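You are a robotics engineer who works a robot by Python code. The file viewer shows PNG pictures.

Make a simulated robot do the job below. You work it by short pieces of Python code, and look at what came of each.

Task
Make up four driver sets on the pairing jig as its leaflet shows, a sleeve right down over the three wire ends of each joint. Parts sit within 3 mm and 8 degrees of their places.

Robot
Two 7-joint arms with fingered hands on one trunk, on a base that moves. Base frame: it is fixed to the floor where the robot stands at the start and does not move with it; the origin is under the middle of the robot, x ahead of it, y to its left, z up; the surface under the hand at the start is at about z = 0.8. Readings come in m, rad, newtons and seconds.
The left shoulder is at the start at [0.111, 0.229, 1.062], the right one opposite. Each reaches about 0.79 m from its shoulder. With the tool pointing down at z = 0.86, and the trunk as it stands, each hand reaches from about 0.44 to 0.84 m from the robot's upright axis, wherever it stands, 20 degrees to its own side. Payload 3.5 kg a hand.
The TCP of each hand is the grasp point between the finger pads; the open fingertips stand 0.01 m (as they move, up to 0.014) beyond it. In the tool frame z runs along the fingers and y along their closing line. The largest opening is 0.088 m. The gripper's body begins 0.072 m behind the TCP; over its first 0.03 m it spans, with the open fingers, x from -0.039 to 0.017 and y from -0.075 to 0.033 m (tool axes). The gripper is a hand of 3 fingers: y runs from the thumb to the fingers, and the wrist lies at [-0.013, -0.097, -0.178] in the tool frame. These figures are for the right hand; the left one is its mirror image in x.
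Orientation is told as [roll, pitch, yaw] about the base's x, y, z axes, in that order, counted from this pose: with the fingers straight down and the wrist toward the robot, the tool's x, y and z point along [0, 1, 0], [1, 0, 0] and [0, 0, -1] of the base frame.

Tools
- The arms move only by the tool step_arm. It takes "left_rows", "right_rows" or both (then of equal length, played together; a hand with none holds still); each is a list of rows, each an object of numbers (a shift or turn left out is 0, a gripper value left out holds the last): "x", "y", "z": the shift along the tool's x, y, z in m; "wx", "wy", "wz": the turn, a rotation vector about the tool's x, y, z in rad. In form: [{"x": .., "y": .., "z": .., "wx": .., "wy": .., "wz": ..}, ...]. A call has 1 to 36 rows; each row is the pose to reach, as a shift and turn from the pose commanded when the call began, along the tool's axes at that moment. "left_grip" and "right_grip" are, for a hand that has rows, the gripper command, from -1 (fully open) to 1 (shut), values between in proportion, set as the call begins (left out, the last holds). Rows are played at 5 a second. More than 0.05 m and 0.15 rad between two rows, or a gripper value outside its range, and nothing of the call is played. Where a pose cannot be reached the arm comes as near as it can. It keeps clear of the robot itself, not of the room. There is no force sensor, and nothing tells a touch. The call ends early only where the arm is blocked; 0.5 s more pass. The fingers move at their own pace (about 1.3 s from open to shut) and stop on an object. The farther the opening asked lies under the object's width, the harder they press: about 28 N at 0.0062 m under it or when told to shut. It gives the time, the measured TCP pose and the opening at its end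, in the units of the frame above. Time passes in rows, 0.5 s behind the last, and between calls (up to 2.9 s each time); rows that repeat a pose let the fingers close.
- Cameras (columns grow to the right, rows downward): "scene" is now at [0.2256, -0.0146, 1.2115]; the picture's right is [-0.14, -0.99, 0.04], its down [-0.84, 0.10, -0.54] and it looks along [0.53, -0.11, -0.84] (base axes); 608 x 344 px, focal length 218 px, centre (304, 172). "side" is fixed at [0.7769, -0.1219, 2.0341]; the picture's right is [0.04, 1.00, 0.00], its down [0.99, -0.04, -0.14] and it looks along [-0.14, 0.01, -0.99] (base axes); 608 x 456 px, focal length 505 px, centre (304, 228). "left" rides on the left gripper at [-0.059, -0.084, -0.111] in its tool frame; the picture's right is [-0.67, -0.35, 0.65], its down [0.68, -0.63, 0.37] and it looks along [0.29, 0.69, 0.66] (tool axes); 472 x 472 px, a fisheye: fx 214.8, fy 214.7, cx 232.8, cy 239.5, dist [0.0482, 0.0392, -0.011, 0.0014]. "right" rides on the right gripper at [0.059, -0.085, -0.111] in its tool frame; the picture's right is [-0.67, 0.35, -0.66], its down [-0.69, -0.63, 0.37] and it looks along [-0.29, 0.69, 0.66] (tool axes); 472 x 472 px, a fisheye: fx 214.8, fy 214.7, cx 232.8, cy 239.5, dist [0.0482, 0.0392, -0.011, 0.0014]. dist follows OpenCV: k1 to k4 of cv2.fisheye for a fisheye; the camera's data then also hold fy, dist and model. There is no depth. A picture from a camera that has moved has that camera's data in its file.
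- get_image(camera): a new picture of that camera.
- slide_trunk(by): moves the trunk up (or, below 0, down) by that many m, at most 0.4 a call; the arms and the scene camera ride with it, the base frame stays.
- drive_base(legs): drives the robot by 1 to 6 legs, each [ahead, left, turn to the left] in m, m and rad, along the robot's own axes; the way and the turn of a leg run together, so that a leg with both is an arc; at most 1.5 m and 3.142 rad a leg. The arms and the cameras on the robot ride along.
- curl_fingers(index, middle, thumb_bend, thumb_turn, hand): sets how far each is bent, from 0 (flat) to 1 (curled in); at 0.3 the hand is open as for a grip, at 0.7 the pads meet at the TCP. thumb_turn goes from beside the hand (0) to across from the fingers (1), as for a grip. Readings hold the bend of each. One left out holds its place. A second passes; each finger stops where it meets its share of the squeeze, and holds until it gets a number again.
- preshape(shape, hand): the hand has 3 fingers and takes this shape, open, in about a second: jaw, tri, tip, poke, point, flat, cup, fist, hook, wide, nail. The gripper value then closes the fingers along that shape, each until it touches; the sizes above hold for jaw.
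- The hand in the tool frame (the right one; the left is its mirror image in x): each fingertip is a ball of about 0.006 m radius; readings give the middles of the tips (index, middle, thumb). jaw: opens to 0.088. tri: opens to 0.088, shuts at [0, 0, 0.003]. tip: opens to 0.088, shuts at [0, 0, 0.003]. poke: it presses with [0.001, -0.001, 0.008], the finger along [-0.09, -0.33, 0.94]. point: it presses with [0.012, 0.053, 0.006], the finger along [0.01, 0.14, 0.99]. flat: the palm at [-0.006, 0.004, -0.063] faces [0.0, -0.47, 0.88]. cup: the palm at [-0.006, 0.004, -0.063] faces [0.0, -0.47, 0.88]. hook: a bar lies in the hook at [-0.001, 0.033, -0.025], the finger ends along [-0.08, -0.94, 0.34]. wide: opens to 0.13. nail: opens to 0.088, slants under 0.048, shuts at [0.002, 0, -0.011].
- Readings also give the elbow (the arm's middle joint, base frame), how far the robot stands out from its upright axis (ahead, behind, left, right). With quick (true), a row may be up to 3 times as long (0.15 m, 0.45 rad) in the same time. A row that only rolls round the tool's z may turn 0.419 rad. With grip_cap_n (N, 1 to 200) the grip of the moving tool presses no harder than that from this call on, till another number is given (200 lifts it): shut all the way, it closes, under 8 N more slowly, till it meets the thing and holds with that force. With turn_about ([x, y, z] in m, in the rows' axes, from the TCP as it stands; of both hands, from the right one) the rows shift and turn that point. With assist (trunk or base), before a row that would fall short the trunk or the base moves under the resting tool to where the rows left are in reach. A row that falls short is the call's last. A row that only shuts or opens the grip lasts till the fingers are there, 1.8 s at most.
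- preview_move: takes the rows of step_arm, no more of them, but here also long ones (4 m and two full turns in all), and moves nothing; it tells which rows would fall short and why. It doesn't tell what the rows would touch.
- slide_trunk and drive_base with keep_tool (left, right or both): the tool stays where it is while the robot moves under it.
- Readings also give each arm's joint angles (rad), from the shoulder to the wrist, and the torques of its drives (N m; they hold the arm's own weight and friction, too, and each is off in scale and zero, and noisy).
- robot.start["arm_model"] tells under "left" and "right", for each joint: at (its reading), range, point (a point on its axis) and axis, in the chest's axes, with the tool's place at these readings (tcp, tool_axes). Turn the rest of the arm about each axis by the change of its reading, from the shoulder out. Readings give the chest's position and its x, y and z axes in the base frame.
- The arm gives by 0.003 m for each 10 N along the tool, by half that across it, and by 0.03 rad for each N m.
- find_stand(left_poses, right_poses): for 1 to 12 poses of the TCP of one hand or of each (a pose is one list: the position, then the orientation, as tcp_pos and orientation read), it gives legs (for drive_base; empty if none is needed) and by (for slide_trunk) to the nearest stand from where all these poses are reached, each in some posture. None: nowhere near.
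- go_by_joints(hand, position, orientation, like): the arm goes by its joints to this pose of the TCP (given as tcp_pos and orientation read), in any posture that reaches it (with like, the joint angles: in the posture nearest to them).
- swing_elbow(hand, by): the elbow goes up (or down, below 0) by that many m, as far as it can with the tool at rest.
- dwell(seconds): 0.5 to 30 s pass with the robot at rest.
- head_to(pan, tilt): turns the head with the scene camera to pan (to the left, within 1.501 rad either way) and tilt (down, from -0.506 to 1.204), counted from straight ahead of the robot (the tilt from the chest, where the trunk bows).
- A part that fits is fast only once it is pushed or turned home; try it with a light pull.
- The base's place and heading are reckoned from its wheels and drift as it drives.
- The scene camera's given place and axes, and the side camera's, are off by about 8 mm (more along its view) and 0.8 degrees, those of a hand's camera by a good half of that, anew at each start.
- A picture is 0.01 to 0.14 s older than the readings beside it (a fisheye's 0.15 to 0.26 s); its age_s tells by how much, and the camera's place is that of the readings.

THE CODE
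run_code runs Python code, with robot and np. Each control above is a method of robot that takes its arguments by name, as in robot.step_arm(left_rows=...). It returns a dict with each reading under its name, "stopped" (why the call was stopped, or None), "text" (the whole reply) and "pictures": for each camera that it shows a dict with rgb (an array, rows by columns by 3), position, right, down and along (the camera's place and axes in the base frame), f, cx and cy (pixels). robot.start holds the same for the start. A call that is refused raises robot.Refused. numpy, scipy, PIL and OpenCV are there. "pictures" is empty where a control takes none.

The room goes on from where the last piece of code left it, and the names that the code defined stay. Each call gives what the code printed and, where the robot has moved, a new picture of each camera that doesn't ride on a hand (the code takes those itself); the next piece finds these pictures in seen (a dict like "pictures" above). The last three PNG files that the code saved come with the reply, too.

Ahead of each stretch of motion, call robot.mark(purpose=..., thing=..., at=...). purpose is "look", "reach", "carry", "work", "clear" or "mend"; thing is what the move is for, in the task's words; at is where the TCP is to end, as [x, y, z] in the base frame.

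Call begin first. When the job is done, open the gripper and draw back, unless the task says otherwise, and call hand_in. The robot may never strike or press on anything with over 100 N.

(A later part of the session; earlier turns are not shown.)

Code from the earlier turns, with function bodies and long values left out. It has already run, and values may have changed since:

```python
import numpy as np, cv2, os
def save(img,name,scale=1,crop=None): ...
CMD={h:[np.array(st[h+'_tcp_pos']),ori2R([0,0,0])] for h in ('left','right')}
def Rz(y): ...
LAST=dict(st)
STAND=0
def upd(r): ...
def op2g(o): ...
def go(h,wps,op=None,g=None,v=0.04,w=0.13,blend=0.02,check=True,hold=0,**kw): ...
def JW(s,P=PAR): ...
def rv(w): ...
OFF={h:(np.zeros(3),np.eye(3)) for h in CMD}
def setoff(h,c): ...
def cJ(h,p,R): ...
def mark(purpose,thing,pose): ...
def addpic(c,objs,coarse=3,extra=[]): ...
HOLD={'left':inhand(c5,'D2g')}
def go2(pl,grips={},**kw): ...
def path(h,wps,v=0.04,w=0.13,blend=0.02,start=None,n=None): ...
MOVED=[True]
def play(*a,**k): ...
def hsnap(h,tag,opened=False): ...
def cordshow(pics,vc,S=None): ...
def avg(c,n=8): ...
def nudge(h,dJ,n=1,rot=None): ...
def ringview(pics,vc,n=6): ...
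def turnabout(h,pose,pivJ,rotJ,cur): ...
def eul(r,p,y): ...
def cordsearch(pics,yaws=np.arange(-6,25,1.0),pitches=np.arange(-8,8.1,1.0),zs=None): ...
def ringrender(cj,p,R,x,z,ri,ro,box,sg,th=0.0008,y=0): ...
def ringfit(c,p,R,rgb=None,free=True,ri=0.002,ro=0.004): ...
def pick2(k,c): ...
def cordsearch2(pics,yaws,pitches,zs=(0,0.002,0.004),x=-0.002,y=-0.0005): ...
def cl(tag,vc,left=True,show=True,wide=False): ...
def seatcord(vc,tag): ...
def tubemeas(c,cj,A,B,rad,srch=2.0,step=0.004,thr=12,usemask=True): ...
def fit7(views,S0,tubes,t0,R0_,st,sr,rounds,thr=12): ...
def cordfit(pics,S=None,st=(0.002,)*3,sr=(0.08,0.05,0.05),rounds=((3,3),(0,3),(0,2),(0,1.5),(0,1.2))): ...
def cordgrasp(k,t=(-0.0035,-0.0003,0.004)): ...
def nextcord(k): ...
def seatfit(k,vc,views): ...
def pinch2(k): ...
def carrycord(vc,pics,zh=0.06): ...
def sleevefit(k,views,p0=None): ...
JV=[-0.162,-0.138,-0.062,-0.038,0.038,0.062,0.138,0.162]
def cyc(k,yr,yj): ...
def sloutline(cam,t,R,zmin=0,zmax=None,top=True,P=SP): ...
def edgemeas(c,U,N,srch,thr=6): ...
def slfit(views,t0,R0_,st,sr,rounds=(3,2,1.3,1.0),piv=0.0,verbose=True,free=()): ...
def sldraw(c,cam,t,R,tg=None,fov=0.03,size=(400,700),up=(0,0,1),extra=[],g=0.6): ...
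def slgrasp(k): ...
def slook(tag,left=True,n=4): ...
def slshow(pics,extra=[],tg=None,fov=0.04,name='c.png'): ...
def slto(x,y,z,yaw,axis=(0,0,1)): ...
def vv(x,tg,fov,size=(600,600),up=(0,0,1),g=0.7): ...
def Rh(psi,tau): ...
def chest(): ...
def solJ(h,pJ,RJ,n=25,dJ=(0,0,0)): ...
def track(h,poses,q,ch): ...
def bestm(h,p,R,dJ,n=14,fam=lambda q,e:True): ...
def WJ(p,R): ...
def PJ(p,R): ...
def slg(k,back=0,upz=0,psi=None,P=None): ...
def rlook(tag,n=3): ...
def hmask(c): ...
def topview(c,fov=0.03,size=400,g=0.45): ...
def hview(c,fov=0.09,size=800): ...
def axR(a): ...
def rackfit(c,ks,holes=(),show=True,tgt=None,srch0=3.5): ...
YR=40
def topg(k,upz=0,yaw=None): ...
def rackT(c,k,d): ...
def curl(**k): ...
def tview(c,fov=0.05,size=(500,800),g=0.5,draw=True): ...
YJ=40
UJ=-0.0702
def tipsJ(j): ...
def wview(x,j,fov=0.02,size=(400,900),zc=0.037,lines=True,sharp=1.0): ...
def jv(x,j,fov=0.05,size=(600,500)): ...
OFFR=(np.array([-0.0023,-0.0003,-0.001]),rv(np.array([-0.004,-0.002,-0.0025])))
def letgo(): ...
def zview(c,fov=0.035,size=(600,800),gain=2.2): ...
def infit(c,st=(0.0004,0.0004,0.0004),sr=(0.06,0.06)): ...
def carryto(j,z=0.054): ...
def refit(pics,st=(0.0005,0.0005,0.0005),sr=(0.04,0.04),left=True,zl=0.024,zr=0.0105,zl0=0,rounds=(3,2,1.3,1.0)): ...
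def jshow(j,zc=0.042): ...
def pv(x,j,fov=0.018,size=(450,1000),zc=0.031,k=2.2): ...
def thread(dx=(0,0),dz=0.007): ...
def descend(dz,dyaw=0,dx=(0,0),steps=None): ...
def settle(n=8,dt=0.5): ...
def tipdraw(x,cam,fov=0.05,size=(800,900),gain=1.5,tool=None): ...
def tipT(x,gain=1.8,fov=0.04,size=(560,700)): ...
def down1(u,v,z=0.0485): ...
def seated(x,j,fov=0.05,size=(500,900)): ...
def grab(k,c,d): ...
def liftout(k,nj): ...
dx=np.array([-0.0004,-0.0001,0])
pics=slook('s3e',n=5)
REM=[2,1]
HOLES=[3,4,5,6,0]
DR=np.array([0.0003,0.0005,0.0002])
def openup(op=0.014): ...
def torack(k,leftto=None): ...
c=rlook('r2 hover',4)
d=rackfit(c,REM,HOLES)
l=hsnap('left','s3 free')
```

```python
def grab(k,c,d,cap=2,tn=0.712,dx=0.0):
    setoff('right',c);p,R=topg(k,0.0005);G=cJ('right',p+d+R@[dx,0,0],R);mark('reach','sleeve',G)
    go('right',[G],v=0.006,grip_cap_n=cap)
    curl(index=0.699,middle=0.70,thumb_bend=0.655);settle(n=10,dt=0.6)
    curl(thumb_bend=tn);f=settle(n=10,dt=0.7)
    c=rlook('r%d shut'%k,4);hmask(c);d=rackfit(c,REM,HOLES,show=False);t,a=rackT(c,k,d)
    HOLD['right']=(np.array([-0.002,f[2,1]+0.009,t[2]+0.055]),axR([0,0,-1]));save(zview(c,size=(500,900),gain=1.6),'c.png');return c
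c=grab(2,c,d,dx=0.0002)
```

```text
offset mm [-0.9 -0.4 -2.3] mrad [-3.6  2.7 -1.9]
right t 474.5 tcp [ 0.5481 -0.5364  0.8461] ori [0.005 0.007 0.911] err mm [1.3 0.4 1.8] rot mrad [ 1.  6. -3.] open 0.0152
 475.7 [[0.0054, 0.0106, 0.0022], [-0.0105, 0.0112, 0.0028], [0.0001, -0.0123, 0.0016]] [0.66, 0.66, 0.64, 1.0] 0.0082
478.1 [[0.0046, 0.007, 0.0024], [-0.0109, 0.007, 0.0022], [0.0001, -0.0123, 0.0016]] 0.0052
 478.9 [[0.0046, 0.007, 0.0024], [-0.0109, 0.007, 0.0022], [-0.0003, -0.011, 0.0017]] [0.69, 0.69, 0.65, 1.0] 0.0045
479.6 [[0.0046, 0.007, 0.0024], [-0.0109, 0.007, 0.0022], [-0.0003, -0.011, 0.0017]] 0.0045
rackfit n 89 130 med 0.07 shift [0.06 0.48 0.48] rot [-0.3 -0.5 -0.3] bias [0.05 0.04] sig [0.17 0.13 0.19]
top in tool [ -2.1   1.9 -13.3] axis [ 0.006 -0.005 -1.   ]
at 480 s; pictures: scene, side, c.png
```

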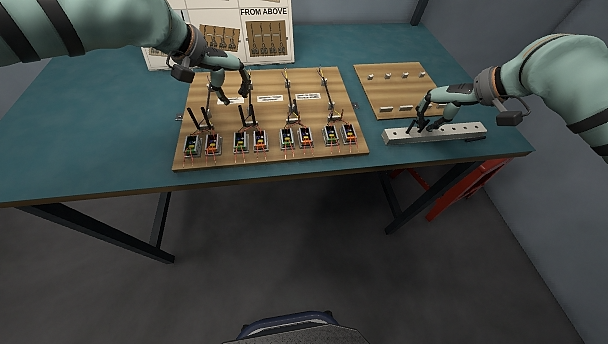

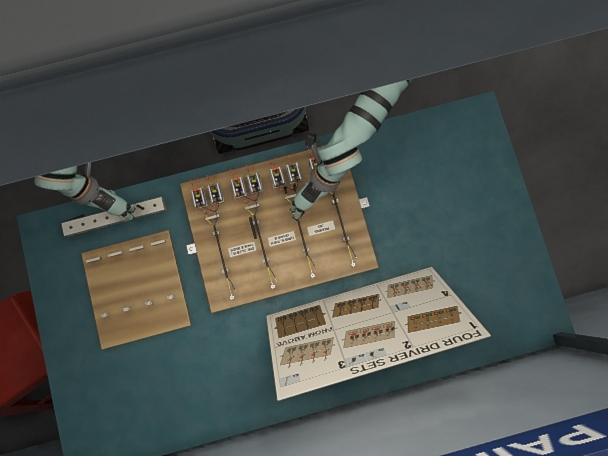

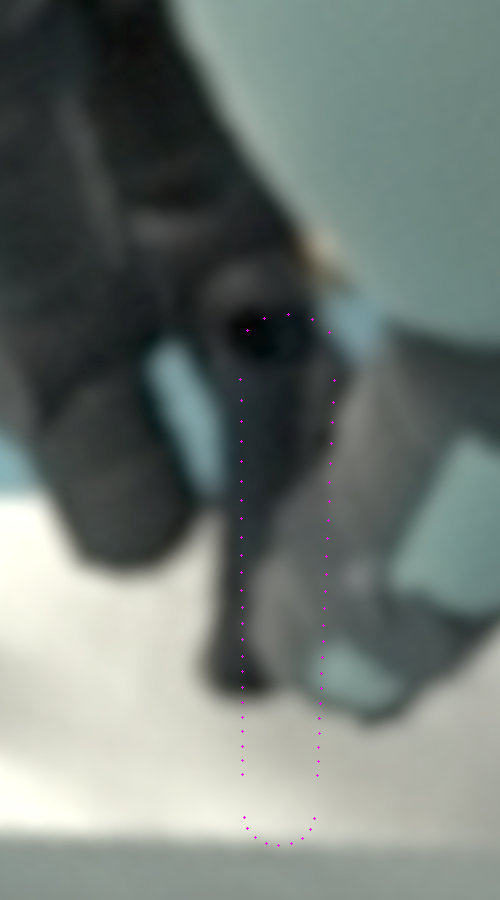

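```python
R=Rz(np.radians(YR));G=nudge('right',R@[0.0006,0,0]);play({'right':[G]},{},grip_cap_n=3.3)
curl(thumb_bend=0.712)
for i in range(3): upd(robot.dwell(seconds=0.7));print(LAST['t'],LAST['right_fingertips'],LAST['right_opening'])
MOVED[0]=False
c=rlook('r2 shut',4);hmask(c);d=rackfit(c,REM,HOLES,show=False);t,a=rackT(c,2,d);f=np.array(LAST['right_fingertips'])
HOLD['right']=(np.array([-0.002,f[2,1]+0.009,t[2]+0.055]),axR([0,0,-1]));save(zview(c,size=(500,900),gain=1.6),'c.png')
```

```text
right t 480.3 tcp [ 0.548  -0.5361  0.8464] ori [0.005 0.007 0.911] err mm [1.7 0.4 2.1] rot mrad [ 1.  6. -3.] open 0.0026
 481.2 [[0.0042, 0.0067, 0.0029], [-0.0095, 0.0071, 0.0038], [-0.0001, -0.0066, 0.0026]] [0.69, 0.69, 0.7, 1.0] 0.0
481.9 [[0.0038, 0.0081, 0.0032], [-0.0095, 0.0071, 0.0038], [-0.0001, -0.0066, 0.0026]] 0.0
482.6 [[0.0038, 0.0081, 0.0032], [-0.0095, 0.0071, 0.0038], [-0.0001, -0.0066, 0.0026]] 0.0
483.3 [[0.0038, 0.0081, 0.0032], [-0.0095, 0.0071, 0.0038], [-0.0001, -0.0066, 0.0026]] 0.0
rackfit n 89 130 med 0.07 shift [0.04 0.92 0.46] rot [-0.4 -0.2 -0.1] bias [0.09 0.05] sig [0.17 0.13 0.2 ]
top in tool [ -1.7   2.2 -13.3] axis [ 0.006 -0.005 -1.   ]
at 483 s; pictures: scene, side, c.png
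```

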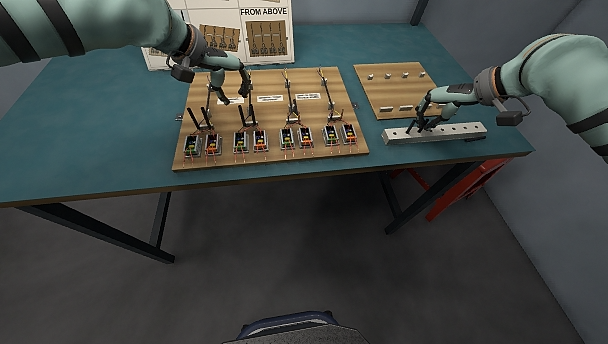

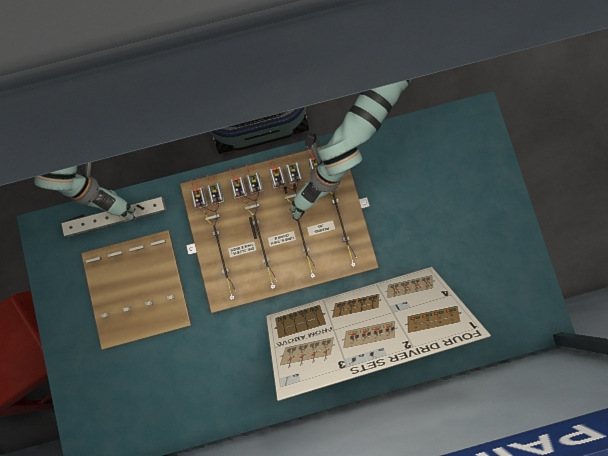

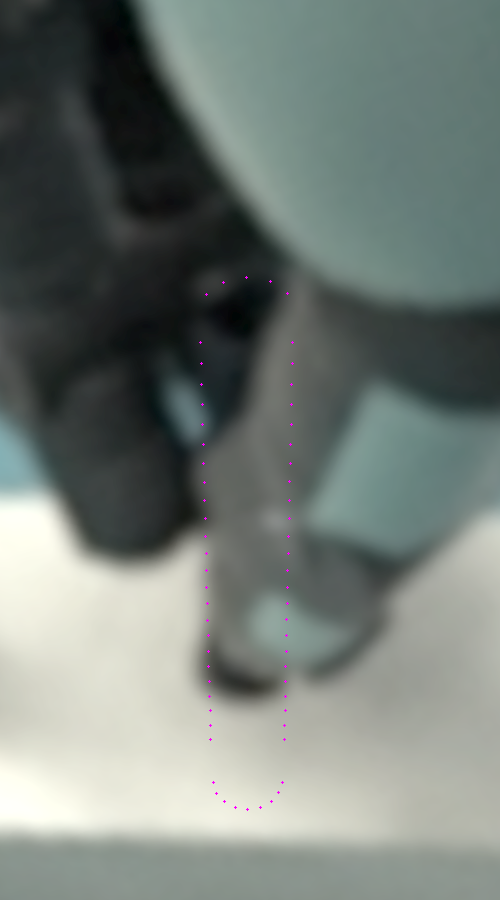

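```python
f0=np.array(LAST['right_fingertips'])
c=liftout(2,2);import shutil
if np.abs(np.array(LAST['right_fingertips'])-f0).max()<0.0015 and abs(HOLD['right'][1][2,2])>0.99:
    save(zview(c,size=(500,900),gain=1.3),'b.png')
    r=carryto(2)
    pics=slook('s2a',n=6);t,Rr=refit(pics,st=(0.001,0.001,0.001));jshow(2)
```

```text
right t 484.8 tcp [ 0.5482 -0.5356  0.8762] ori [0.005 0.007 0.911] err mm [ 1.9  0.9 -0.1] rot mrad [ 1.  6. -3.] open 0.0
485.3 [[0.0038, 0.0081, 0.0032], [-0.0095, 0.0071, 0.0038], [-0.0001, -0.0066, 0.0026]] 0.0
slfit n [[6, 9, 0]] med 0.03 dx [ -0.    0.1  -0.   14.9 -23.6] bias [-0.02] sig mouth [0.25 0.31 0.4 ] {}
mouth in tool [-1.12  1.77 41.69] axis [-0.024  0.015 -1.   ]
399 up {'jig': (167, 0.1)} [ 0.19  0.05  0.24 -0.99  0.77 -0.28]
frame diff 0.79673475
[(-124, -337, 41), (-119, -322, 62), (-113, -289, 64), (-106, -256, 65), (-100, -222, 67), (-95, -189, 68), (-90, -155, 67), (-85, -122, 65), (-80, -88, 64), (-73, -65, 58), (-71, -60, 55), (-71, -60, 52)]
right t 488.7 tcp [ 0.5394 -0.2541  0.9051] ori [-0.023 -0.015  0.912] err mm [-0.3 -1.3  1.2] rot mrad [ 2. -0. -4.] open 0.0
400 s2a {'jig': (201, 0.1)} [ 0.01 -0.34 -0.25  0.97 -0.34  0.14]
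offset mm [ 0.3  1.6 -1.6] mrad [-4.2  2.   2.4]
401 s2a {'jig': (155, 0.08)} [ 0.22 -0.04  0.29 -0.81  0.78 -0.27]
402 s2a {'jig': (219, 0.08)} [-0.64 -0.27 -0.13 -0.07  0.41 -0.42]
[[0.0038, 0.0081, 0.0032], [-0.0095, 0.0071, 0.0038], [-0.0001, -0.0066, 0.0026]] 0.0 [-74.8 -61.4  95.2]
slfit n [[6, 9, 0], [20, 9, 0]] med 0.07 dx [ 0.1 -0.  -1.1  8.  11. ] bias [0.01 0.09] sig mouth [0.16 0.15 0.22] {}
mouth J [-71.59 -61.75  52.45] axis [-0.003  0.012  1.   ] in tool [-1.38  1.49 42.83]
at 489 s; pictures: scene, side, b.png, c.png
```

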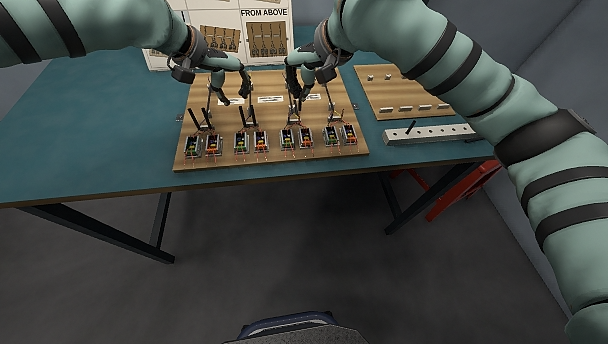

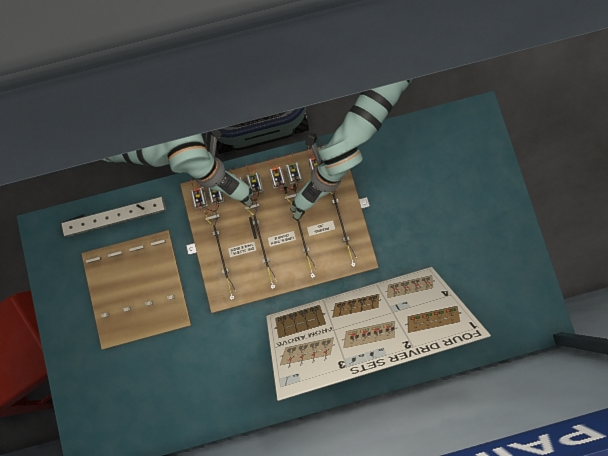

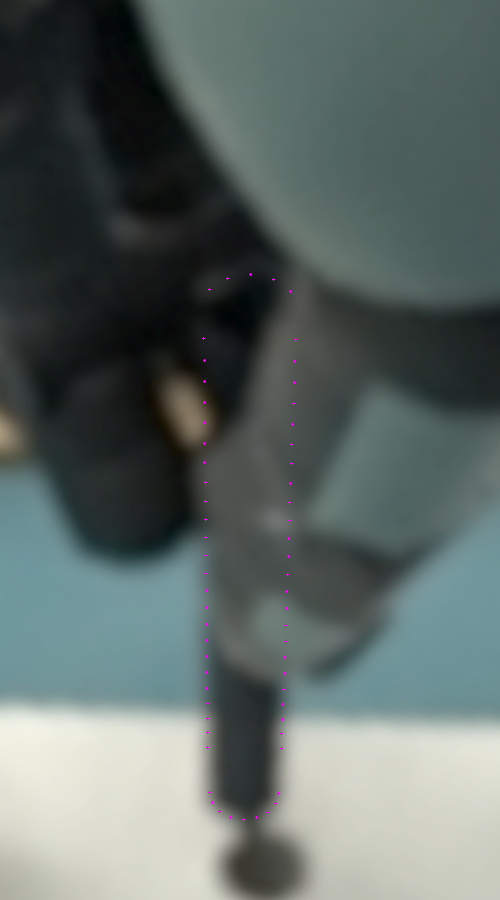

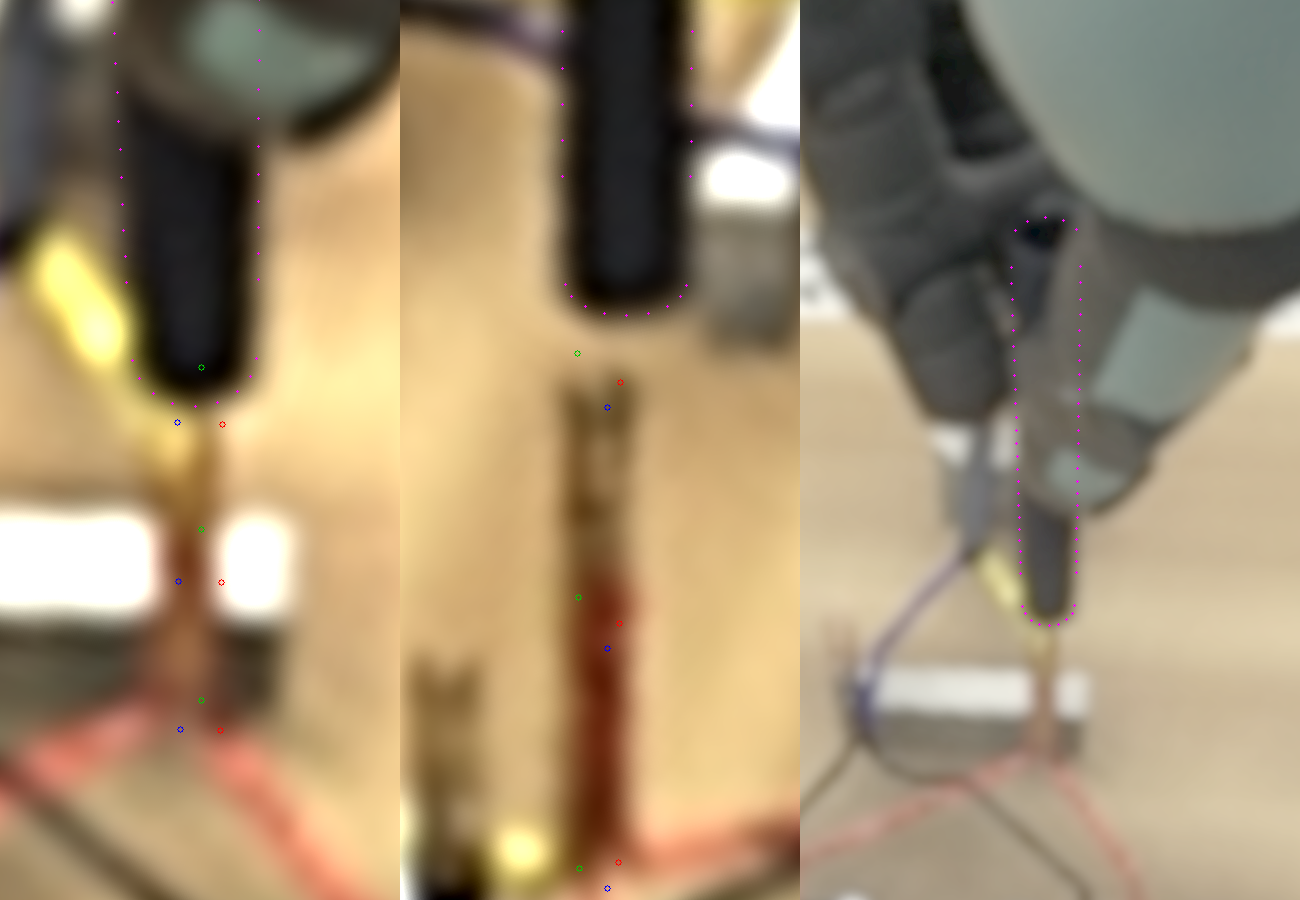

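```python
down1(-0.0703,-0.06125,0.0485)
pics=slook('s2b',n=6);t,Rr=refit(pics);jshow(2)
```

```text
right t 490.3 tcp [ 0.5427 -0.2524  0.9012] ori [-0.014 -0.023  0.922] err mm [1.6 0.1 1.3] rot mrad [ 3. -3.  4.] open 0.0
403 s2b {'jig': (199, 0.09)} [-0.67 -0.77 -0.56 -0.61 -1.1   0.24]
offset mm [-0.8  0.4 -1.4] mrad [-2.7  5.5 -4.4]
404 s2b {'jig': (155, 0.08)} [ 0.23 -0.03  0.27 -0.9   0.71 -0.14]
405 s2b {'jig': (217, 0.09)} [-0.59 -0.32 -0.01  0.45  1.18 -0.3 ]
[[0.0038, 0.0081, 0.0032], [-0.0095, 0.0071, 0.0038], [-0.0001, -0.0066, 0.0026]] 0.0 [-72.1 -60.5  91.1]
slfit n [[3, 9, 0], [20, 9, 0]] med 0.07 dx [-0.  -0.2 -0.3  5.8  0. ] bias [0.07 0.1 ] sig mouth [0.16 0.16 0.2 ] {}
mouth J [-68.87 -60.46  48.12] axis [0.001 0.006 1.   ] in tool [-1.41  1.45 43.08]
at 491 s; pictures: scene, side, c.png
```

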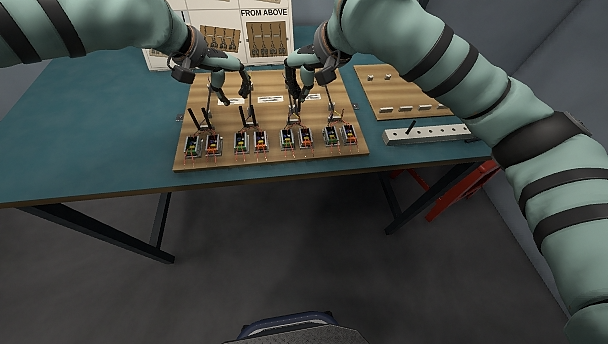

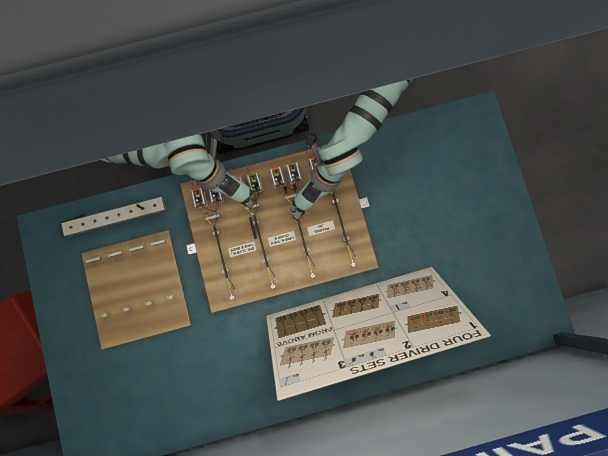

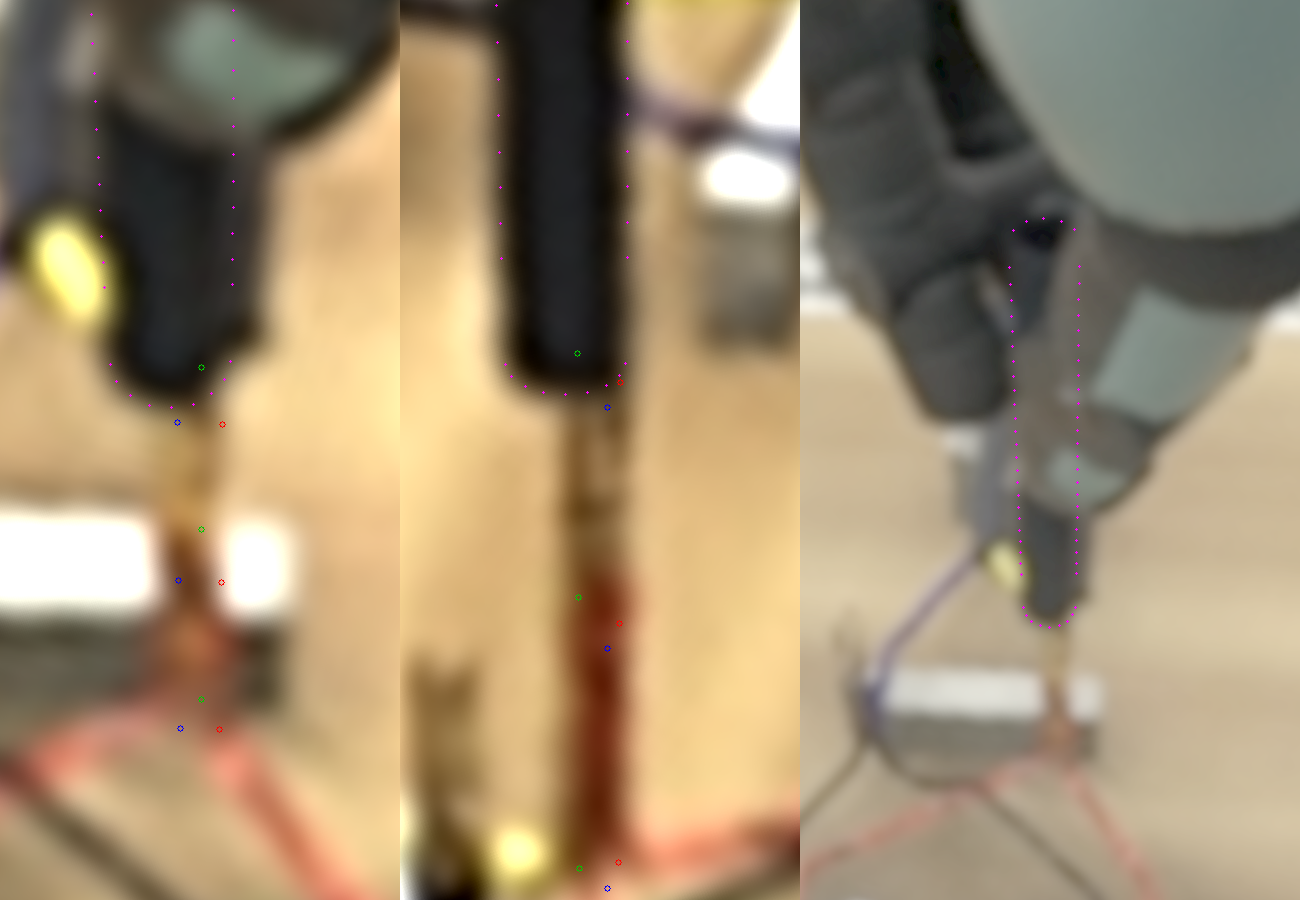

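```python
dx=np.array([-0.0012,-0.0008,0]);play({'right':[nudge('right',dx*0.6),nudge('right',dx+[0,0,-0.0002])]})
pics=slook('s2b2',n=6);t,Rr=refit(pics);jshow(2)
```

```text
right t 491.3 tcp [ 0.5409 -0.2525  0.9011] ori [-0.014 -0.023  0.922] err mm [0.8 1.  1.4] rot mrad [ 3. -3.  4.] open 0.0
406 s2b2 {'jig': (198, 0.09)} [-0.19 -1.37 -0.69 -1.26 -0.78 -0.72]
offset mm [-1.2  0.4 -2. ] mrad [-2.6  5.4 -4.1]
407 s2b2 {'jig': (156, 0.08)} [ 0.2  -0.02  0.25 -1.    0.59 -0.05]
408 s2b2 {'jig': (217, 0.08)} [-0.59 -0.24 -0.15 -0.07  0.52 -0.21]
[[0.0038, 0.0081, 0.0032], [-0.0095, 0.0071, 0.0038], [-0.0001, -0.0066, 0.0026]] 0.0 [-73.  -61.4  91.4]
slfit n [[5, 9, 0], [20, 9, 0]] med 0.08 dx [-0.   0.1  0.  -4.3  1.7] bias [0.03 0.12] sig mouth [0.15 0.14 0.21] {}
mouth J [-69.63 -61.43  48.46] axis [-0.003  0.005  1.   ] in tool [-1.5   1.48 43.06]
at 492 s; pictures: scene, side, c.png
```

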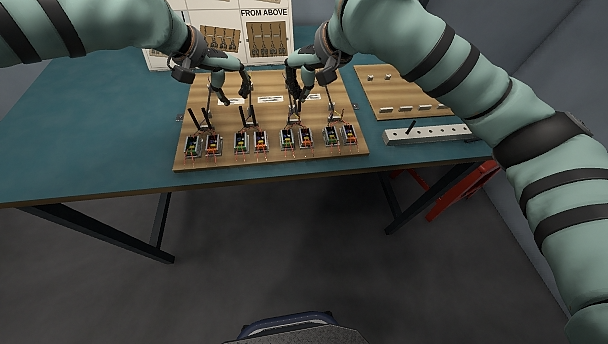

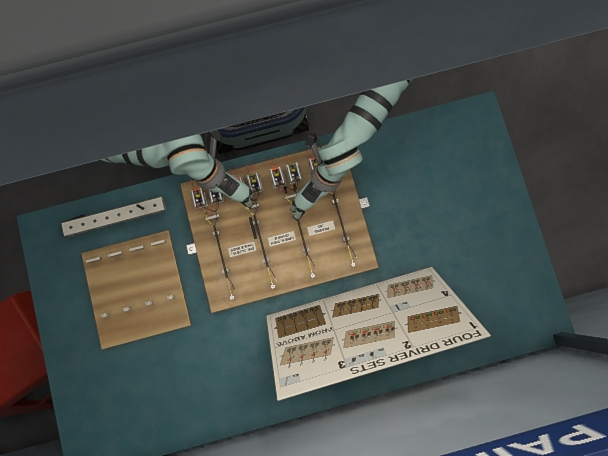

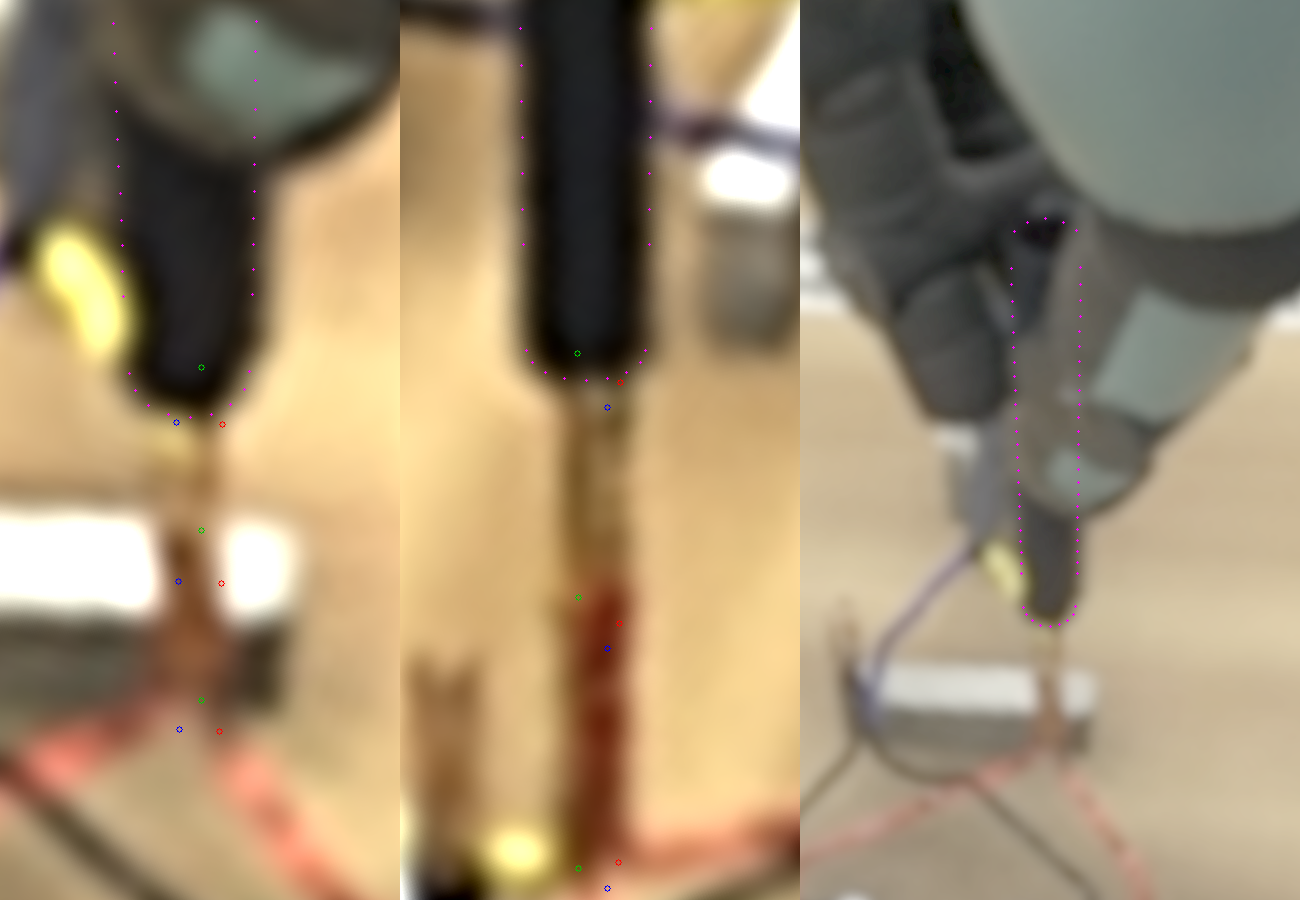

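```python
mark('work','sleeve down over the three wire ends',slto(-0.0702,-0.0613,0.0155,YJ))
thread((-0.0005,0.0),0.0065)
pics=slook('s2c',n=5);t,Rr=refit(pics);jshow(2,0.04)
```

```text
right t 493.1 tcp [ 0.5402 -0.2536  0.8957] ori [-0.014 -0.023  0.922] err mm [0.6 0.  2.5] rot mrad [ 3. -3.  4.] open 0.0
409 s2c {'jig': (199, 0.1)} [-0.12 -0.88 -1.39 -0.5  -0.84 -0.16]
offset mm [-1.2  1.  -1.1] mrad [-2.8  5.2 -4.2]
410 s2c {'jig': (148, 0.08)} [ 0.3  -0.07  0.31 -0.66  0.96 -0.33]
411 s2c {'jig': (212, 0.09)} [-0.6  -0.24 -0.12 -0.18  0.52 -0.25]
[[0.0038, 0.0081, 0.0032], [-0.0095, 0.0071, 0.0038], [-0.0001, -0.0066, 0.0026]] 0.0 [-73.6 -62.   84.1]
slfit n [[6, 8, 0], [20, 9, 0]] med 0.1 dx [-0.2 -0.  -0.1  2.7 -8.5] bias [0.03 0.11] sig mouth [0.15 0.14 0.21] {}
mouth J [-70.42 -61.99  41.08] axis [ 0.005 -0.     1.   ] in tool [-1.39  1.41 43.12]
at 494 s; pictures: scene, side, c.png
```

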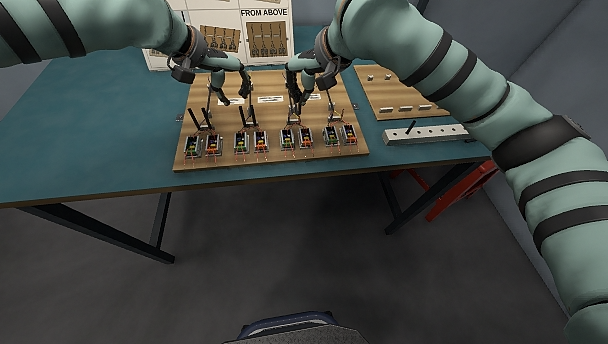

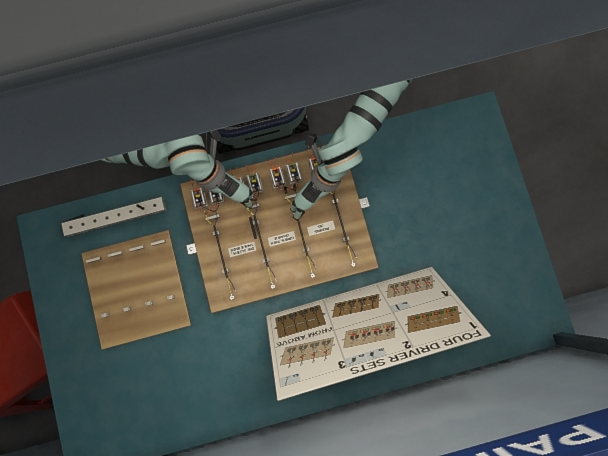

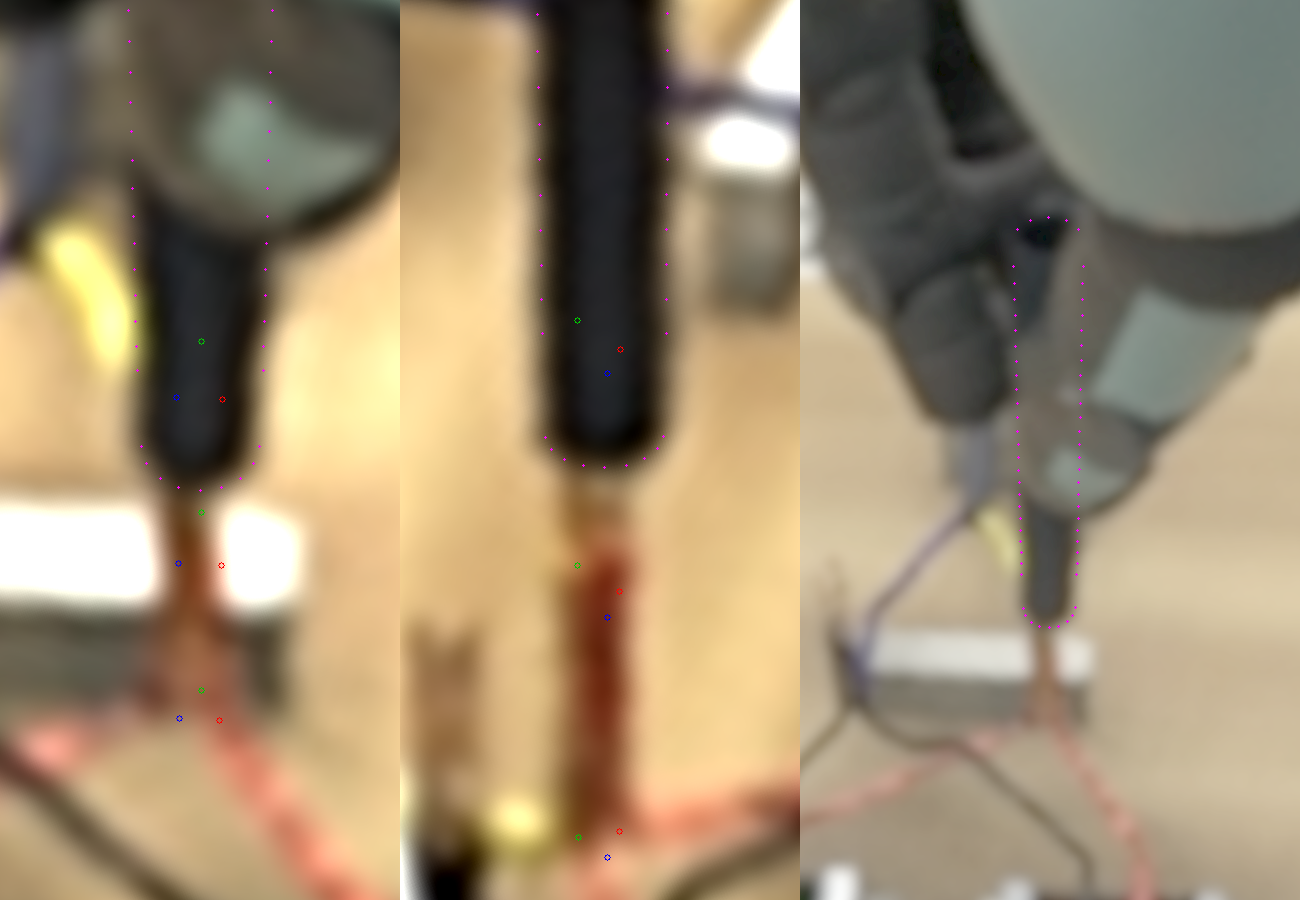

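```python
descend(0.0262,dx=(0.0002,0.0005))
pics=slook('s2e',n=5);t,Rr=refit(pics,zl=0.02,st=(0.0005,0.0005,0.0008));jshow(2,0.025)
```

```text
right t 496.1 tcp [ 0.5409 -0.2536  0.867 ] ori [-0.015 -0.022  0.922] err mm [ 1.2 -0.5 -0. ] rot mrad [ 2. -3.  4.] open 0.0
412 s2e {'jig': (198, 0.1)} [-0.31 -0.75  0.19  0.07 -0.08 -0.38]
offset mm [-1.3  0.9 -1. ] mrad [-2.4  5.8 -4.6]
413 s2e {'jig': (145, 0.1)} [ 0.29 -0.06  0.29 -0.8   1.08 -0.15]
414 s2e {'jig': (206, 0.08)} [-0.4  -0.3   0.03  0.46  1.12 -0.17]
[[0.0044, 0.0069, 0.0027], [-0.0095, 0.0071, 0.0038], [-0.0001, -0.0066, 0.0026]] 0.0 [-73.3 -61.4  57.8]
slfit n [[6, 9, 0], [16, 9, 0]] med 0.07 dx [ 0.  -0.   0.5  3.8 -3.1] bias [0.1 0. ] sig mouth [0.16 0.14 0.25] {}
mouth J [-70.28 -61.37  15.26] axis [0.009 0.    1.   ] in tool [-1.24  1.27 42.56]
at 497 s; pictures: scene, side, c.png
```

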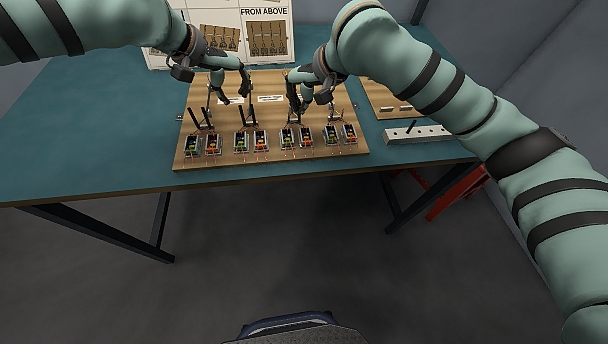

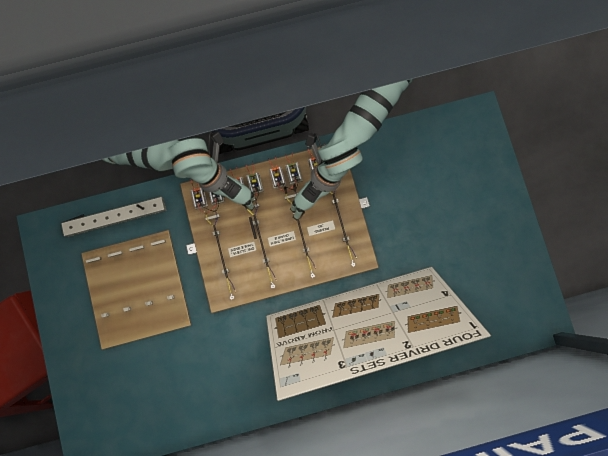

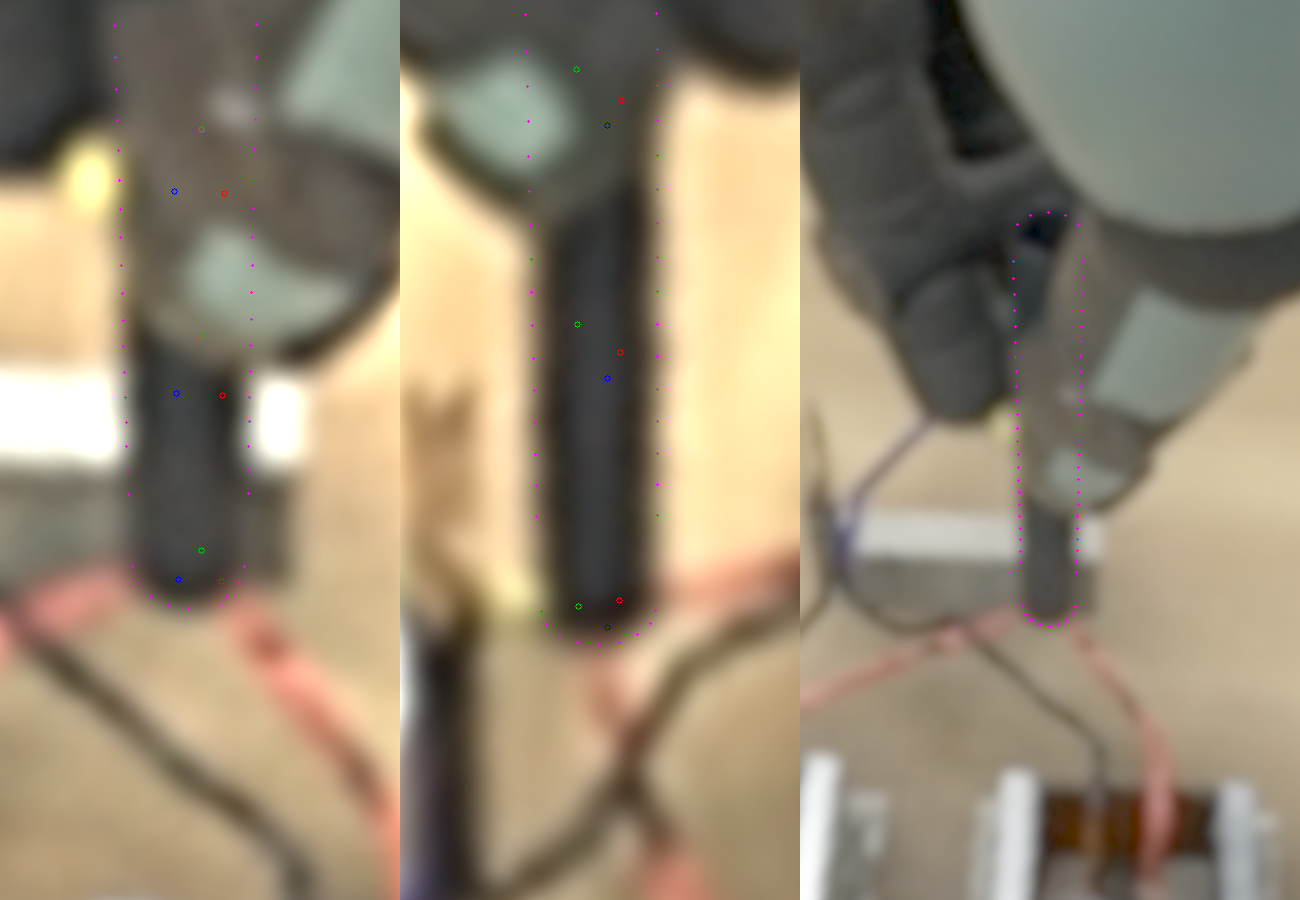

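```python
REM=[1];HOLES=[2,3,4,5,0];OFFJ=(np.array([-0.0008,0.001,-0.0014]),rv(np.array([-0.003,0.003,-0.001])))
r=torack(1)
c=rlook('r1 hover',4);hmask(c);d=rackfit(c,REM,HOLES);t,a=rackT(c,1,d);print(LAST['right_fingertips'])
```

```text
right t 497.2 tcp [ 0.5411 -0.2535  0.8672] ori [-0.016 -0.023  0.922] err mm [ 1.4 -0.4  0.2] rot mrad [ 2. -5.  4.] open 0.0022
0.012
right t 501.7 tcp [ 0.541  -0.5091  0.8538] ori [-0.001 -0.006  0.915] err mm [ 1.8 -1.1  0.2] rot mrad [ 8. -2.  2.] open 0.0125
rackfit n 65 95 med 0.06 shift [-0.4   1.19  0.06] rot [-0.7  0.  -0.4] bias [-0.08  0.06] sig [0.21 0.12 0.26]
top in tool [-2.4  3.4 -5. ] axis [-0.001  0.006 -1.   ]
[[0.0054, 0.0126, 0.003], [-0.0089, 0.0127, 0.0026], [-0.0001, -0.0135, 0.003]]
at 502 s; pictures: scene, side, c.png
```

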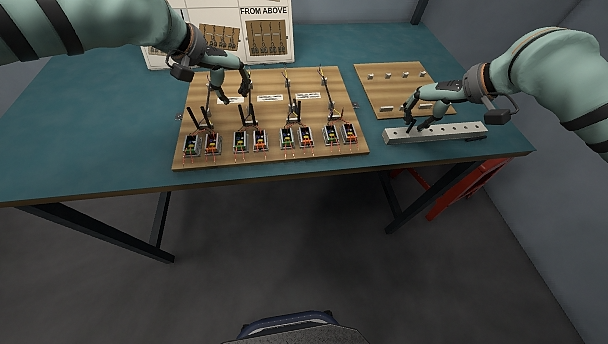

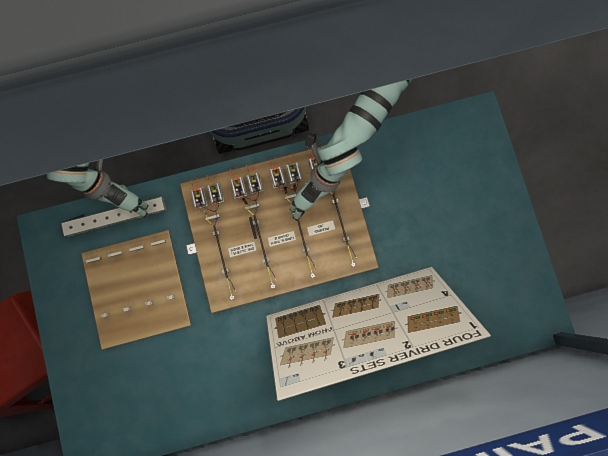

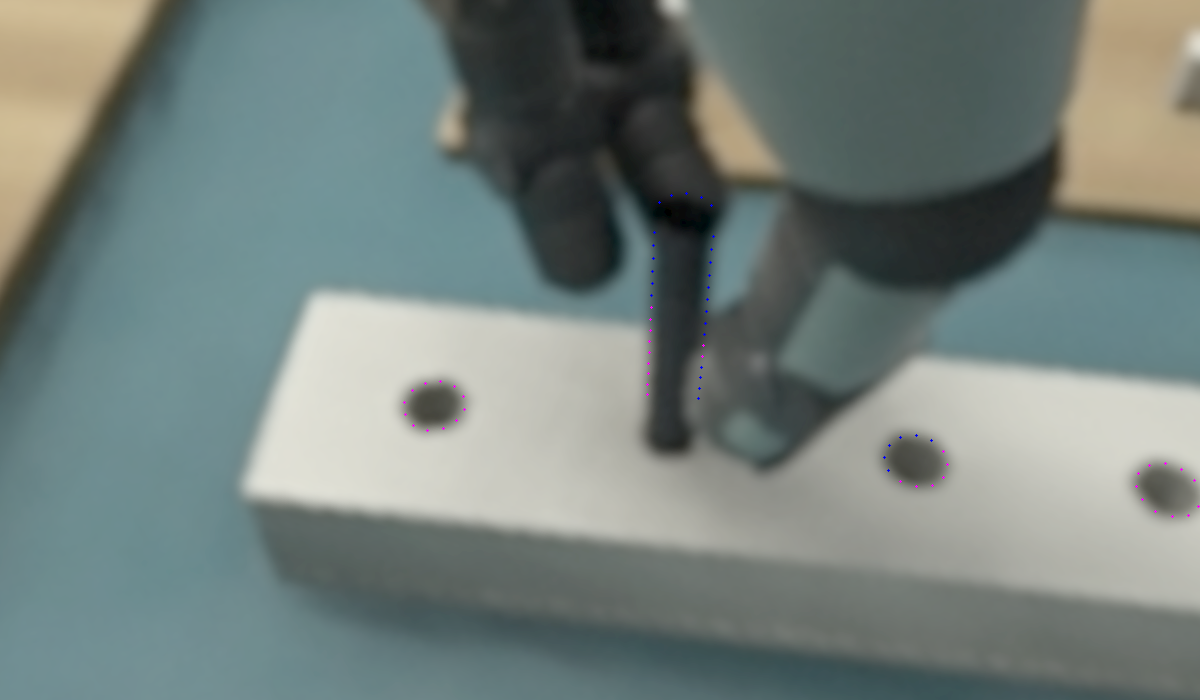

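```python
c=grab(1,c,d,cap=3.3,tn=0.712,dx=0.0)
```

```text
offset mm [-0.4 -0.  -0.9] mrad [-7.6  2.4 -1.5]
right t 503.1 tcp [ 0.541  -0.5072  0.8461] ori [-0.001  0.008  0.914] err mm [0.8 0.  1. ] rot mrad [1. 2. 0.] open 0.0125
 504.4 [[0.0041, 0.0098, 0.0035], [-0.01, 0.0098, 0.003], [-0.0009, -0.0113, 0.0037]] [0.66, 0.66, 0.66, 1.0] 0.0082
506.2 [[0.0043, 0.0069, 0.003], [-0.01, 0.006, 0.0033], [-0.0009, -0.0113, 0.0037]] 0.005
 507.4 [[0.0047, 0.008, 0.0038], [-0.0104, 0.0062, 0.0036], [0.0004, -0.0061, 0.0026]] [0.68, 0.69, 0.71, 1.0] 0.0
508.8 [[0.0054, 0.0072, 0.0027], [-0.009, 0.0067, 0.0033], [-0.0002, -0.007, 0.0021]] 0.0
rackfit n 58 95 med 0.07 shift [-0.06  0.83  0.58] rot [-0.5  0.  -0.3] bias [0.13 0.09] sig [0.21 0.12 0.25]
top in tool [ -2.    1.6 -13.3] axis [-0.    -0.007 -1.   ]
at 509 s; pictures: scene, side, c.png
```

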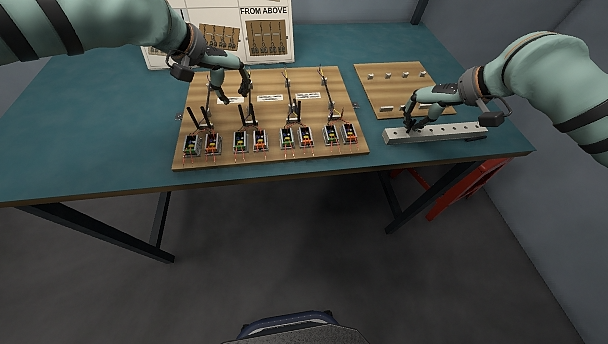

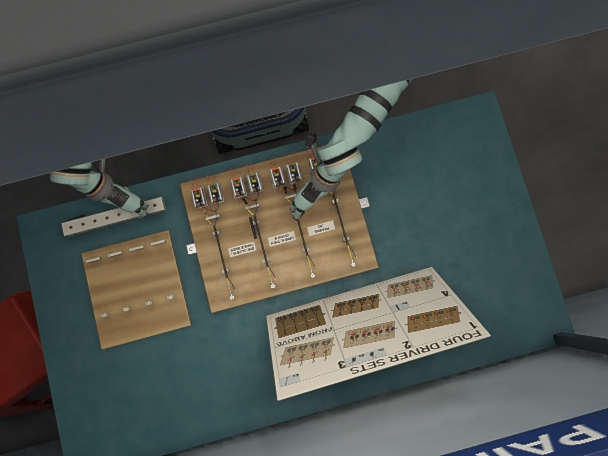

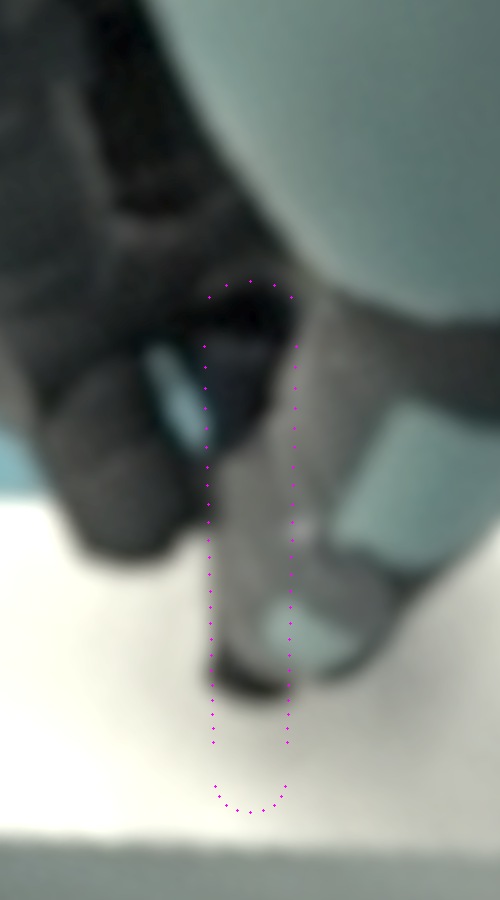

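```python
def carry2(j,z=0.054):
    Rj,tj=JW(STAND);m=Rj.T@(CMD['right'][0]-OFF['right'][0]-tj)
    W=[slto(m[0]+0.008,m[1]+0.003,0.06,YR)];OFF['right']=OFFJ;E=slto(UJ,JV[j]+0.0006,z,YJ)
    W+=[slto(-0.098,JV[j]-0.03,0.074,YJ),slto(-0.088,JV[j]-0.002,0.068,YJ)]
    mark('carry','sleeve to joint %d'%(8-j),E);pr=path('right',W,v=0.033,blend=0.01)+[slto(-0.079,JV[j],0.063,YJ),slto(-0.072,JV[j]+0.0006,0.059,YJ),slto(UJ,JV[j]+0.0006,z+0.002,YJ),E]
    print([tuple(np.round(Rj.T@(p+R@HOLD['right'][0]-tj)*1000).astype(int).tolist()) for p,R in pr]);return go2({'right':pr})
f0=np.array(LAST['right_fingertips'])
c=liftout(1,3)
if np.abs(np.array(LAST['right_fingertips'])-f0).max()<0.0015 and abs(HOLD['right'][1][2,2])>0.99:
    save(zview(c,size=(500,900),gain=1.3),'b.png')
    r=carry2(3)
    pics=slook('s1a',n=6);t,Rr=refit(pics,st=(0.001,0.001,0.001));jshow(3)
```

```text
right t 510.2 tcp [ 0.542  -0.5077  0.8788] ori [-0.001  0.008  0.914] err mm [ 1.8 -0.5  1.7] rot mrad [1. 2. 0.] open 0.0
510.7 [[0.0054, 0.0072, 0.0027], [-0.009, 0.0067, 0.0033], [-0.0002, -0.007, 0.0021]] 0.0
slfit n [[6, 9, 0]] med 0.06 dx [  0.    0.1  -0.   48.2 -24.4] bias [0.11] sig mouth [0.25 0.31 0.41] {}
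mouth in tool [-1.05  0.08 41.72] axis [-0.024  0.048 -0.999]
418 up {'jig': (167, 0.08)} [ 0.14 -0.06  0.24 -0.75  0.74 -0.43]
frame diff 0.79671884
[(-125, -308, 41), (-120, -292, 60), (-117, -261, 62), (-114, -229, 63), (-111, -197, 65), (-108, -165, 67), (-105, -134, 69), (-102, -102, 71), (-99, -70, 72), (-92, -48, 68), (-89, -39, 67), (-80, -37, 62), (-73, -36, 58), (-71, -36, 55), (-71, -36, 53)]
right t 514.9 tcp [ 0.5357 -0.2294  0.9041] ori [-0.023 -0.048  0.913] err mm [ 0.6 -0.1 -0.4] rot mrad [ 4. -2. -2.] open 0.0
419 s1a {'jig': (204, 0.11)} [-0.17 -1.34  0.23  0.95 -1.28  0.07]
offset mm [-0.4  1.6 -0.7] mrad [-5.4  2.2  1.1]
420 s1a {'jig': (158, 0.09)} [ 0.15 -0.04  0.29 -0.98  0.79 -0.26]
421 s1a {'jig': (212, 0.09)} [-0.61 -0.29 -0.33  0.68  1.01 -0.37]
[[0.0054, 0.0072, 0.0027], [-0.009, 0.0067, 0.0033], [-0.0002, -0.007, 0.0021]] 0.0 [-73.7 -37.7  95. ]
slfit n [[6, 9, 0], [10, 8, 0]] med 0.09 dx [-0.2  0.  -0.8  8.8 -8.4] bias [0.   0.05] sig mouth [0.24 0.14 0.32] {}
mouth J [-71.13 -37.94  52.58] axis [ 0.012 -0.003  1.   ] in tool [-0.89 -0.31 42.46]
at 515 s; pictures: scene, side, b.png, c.png
```

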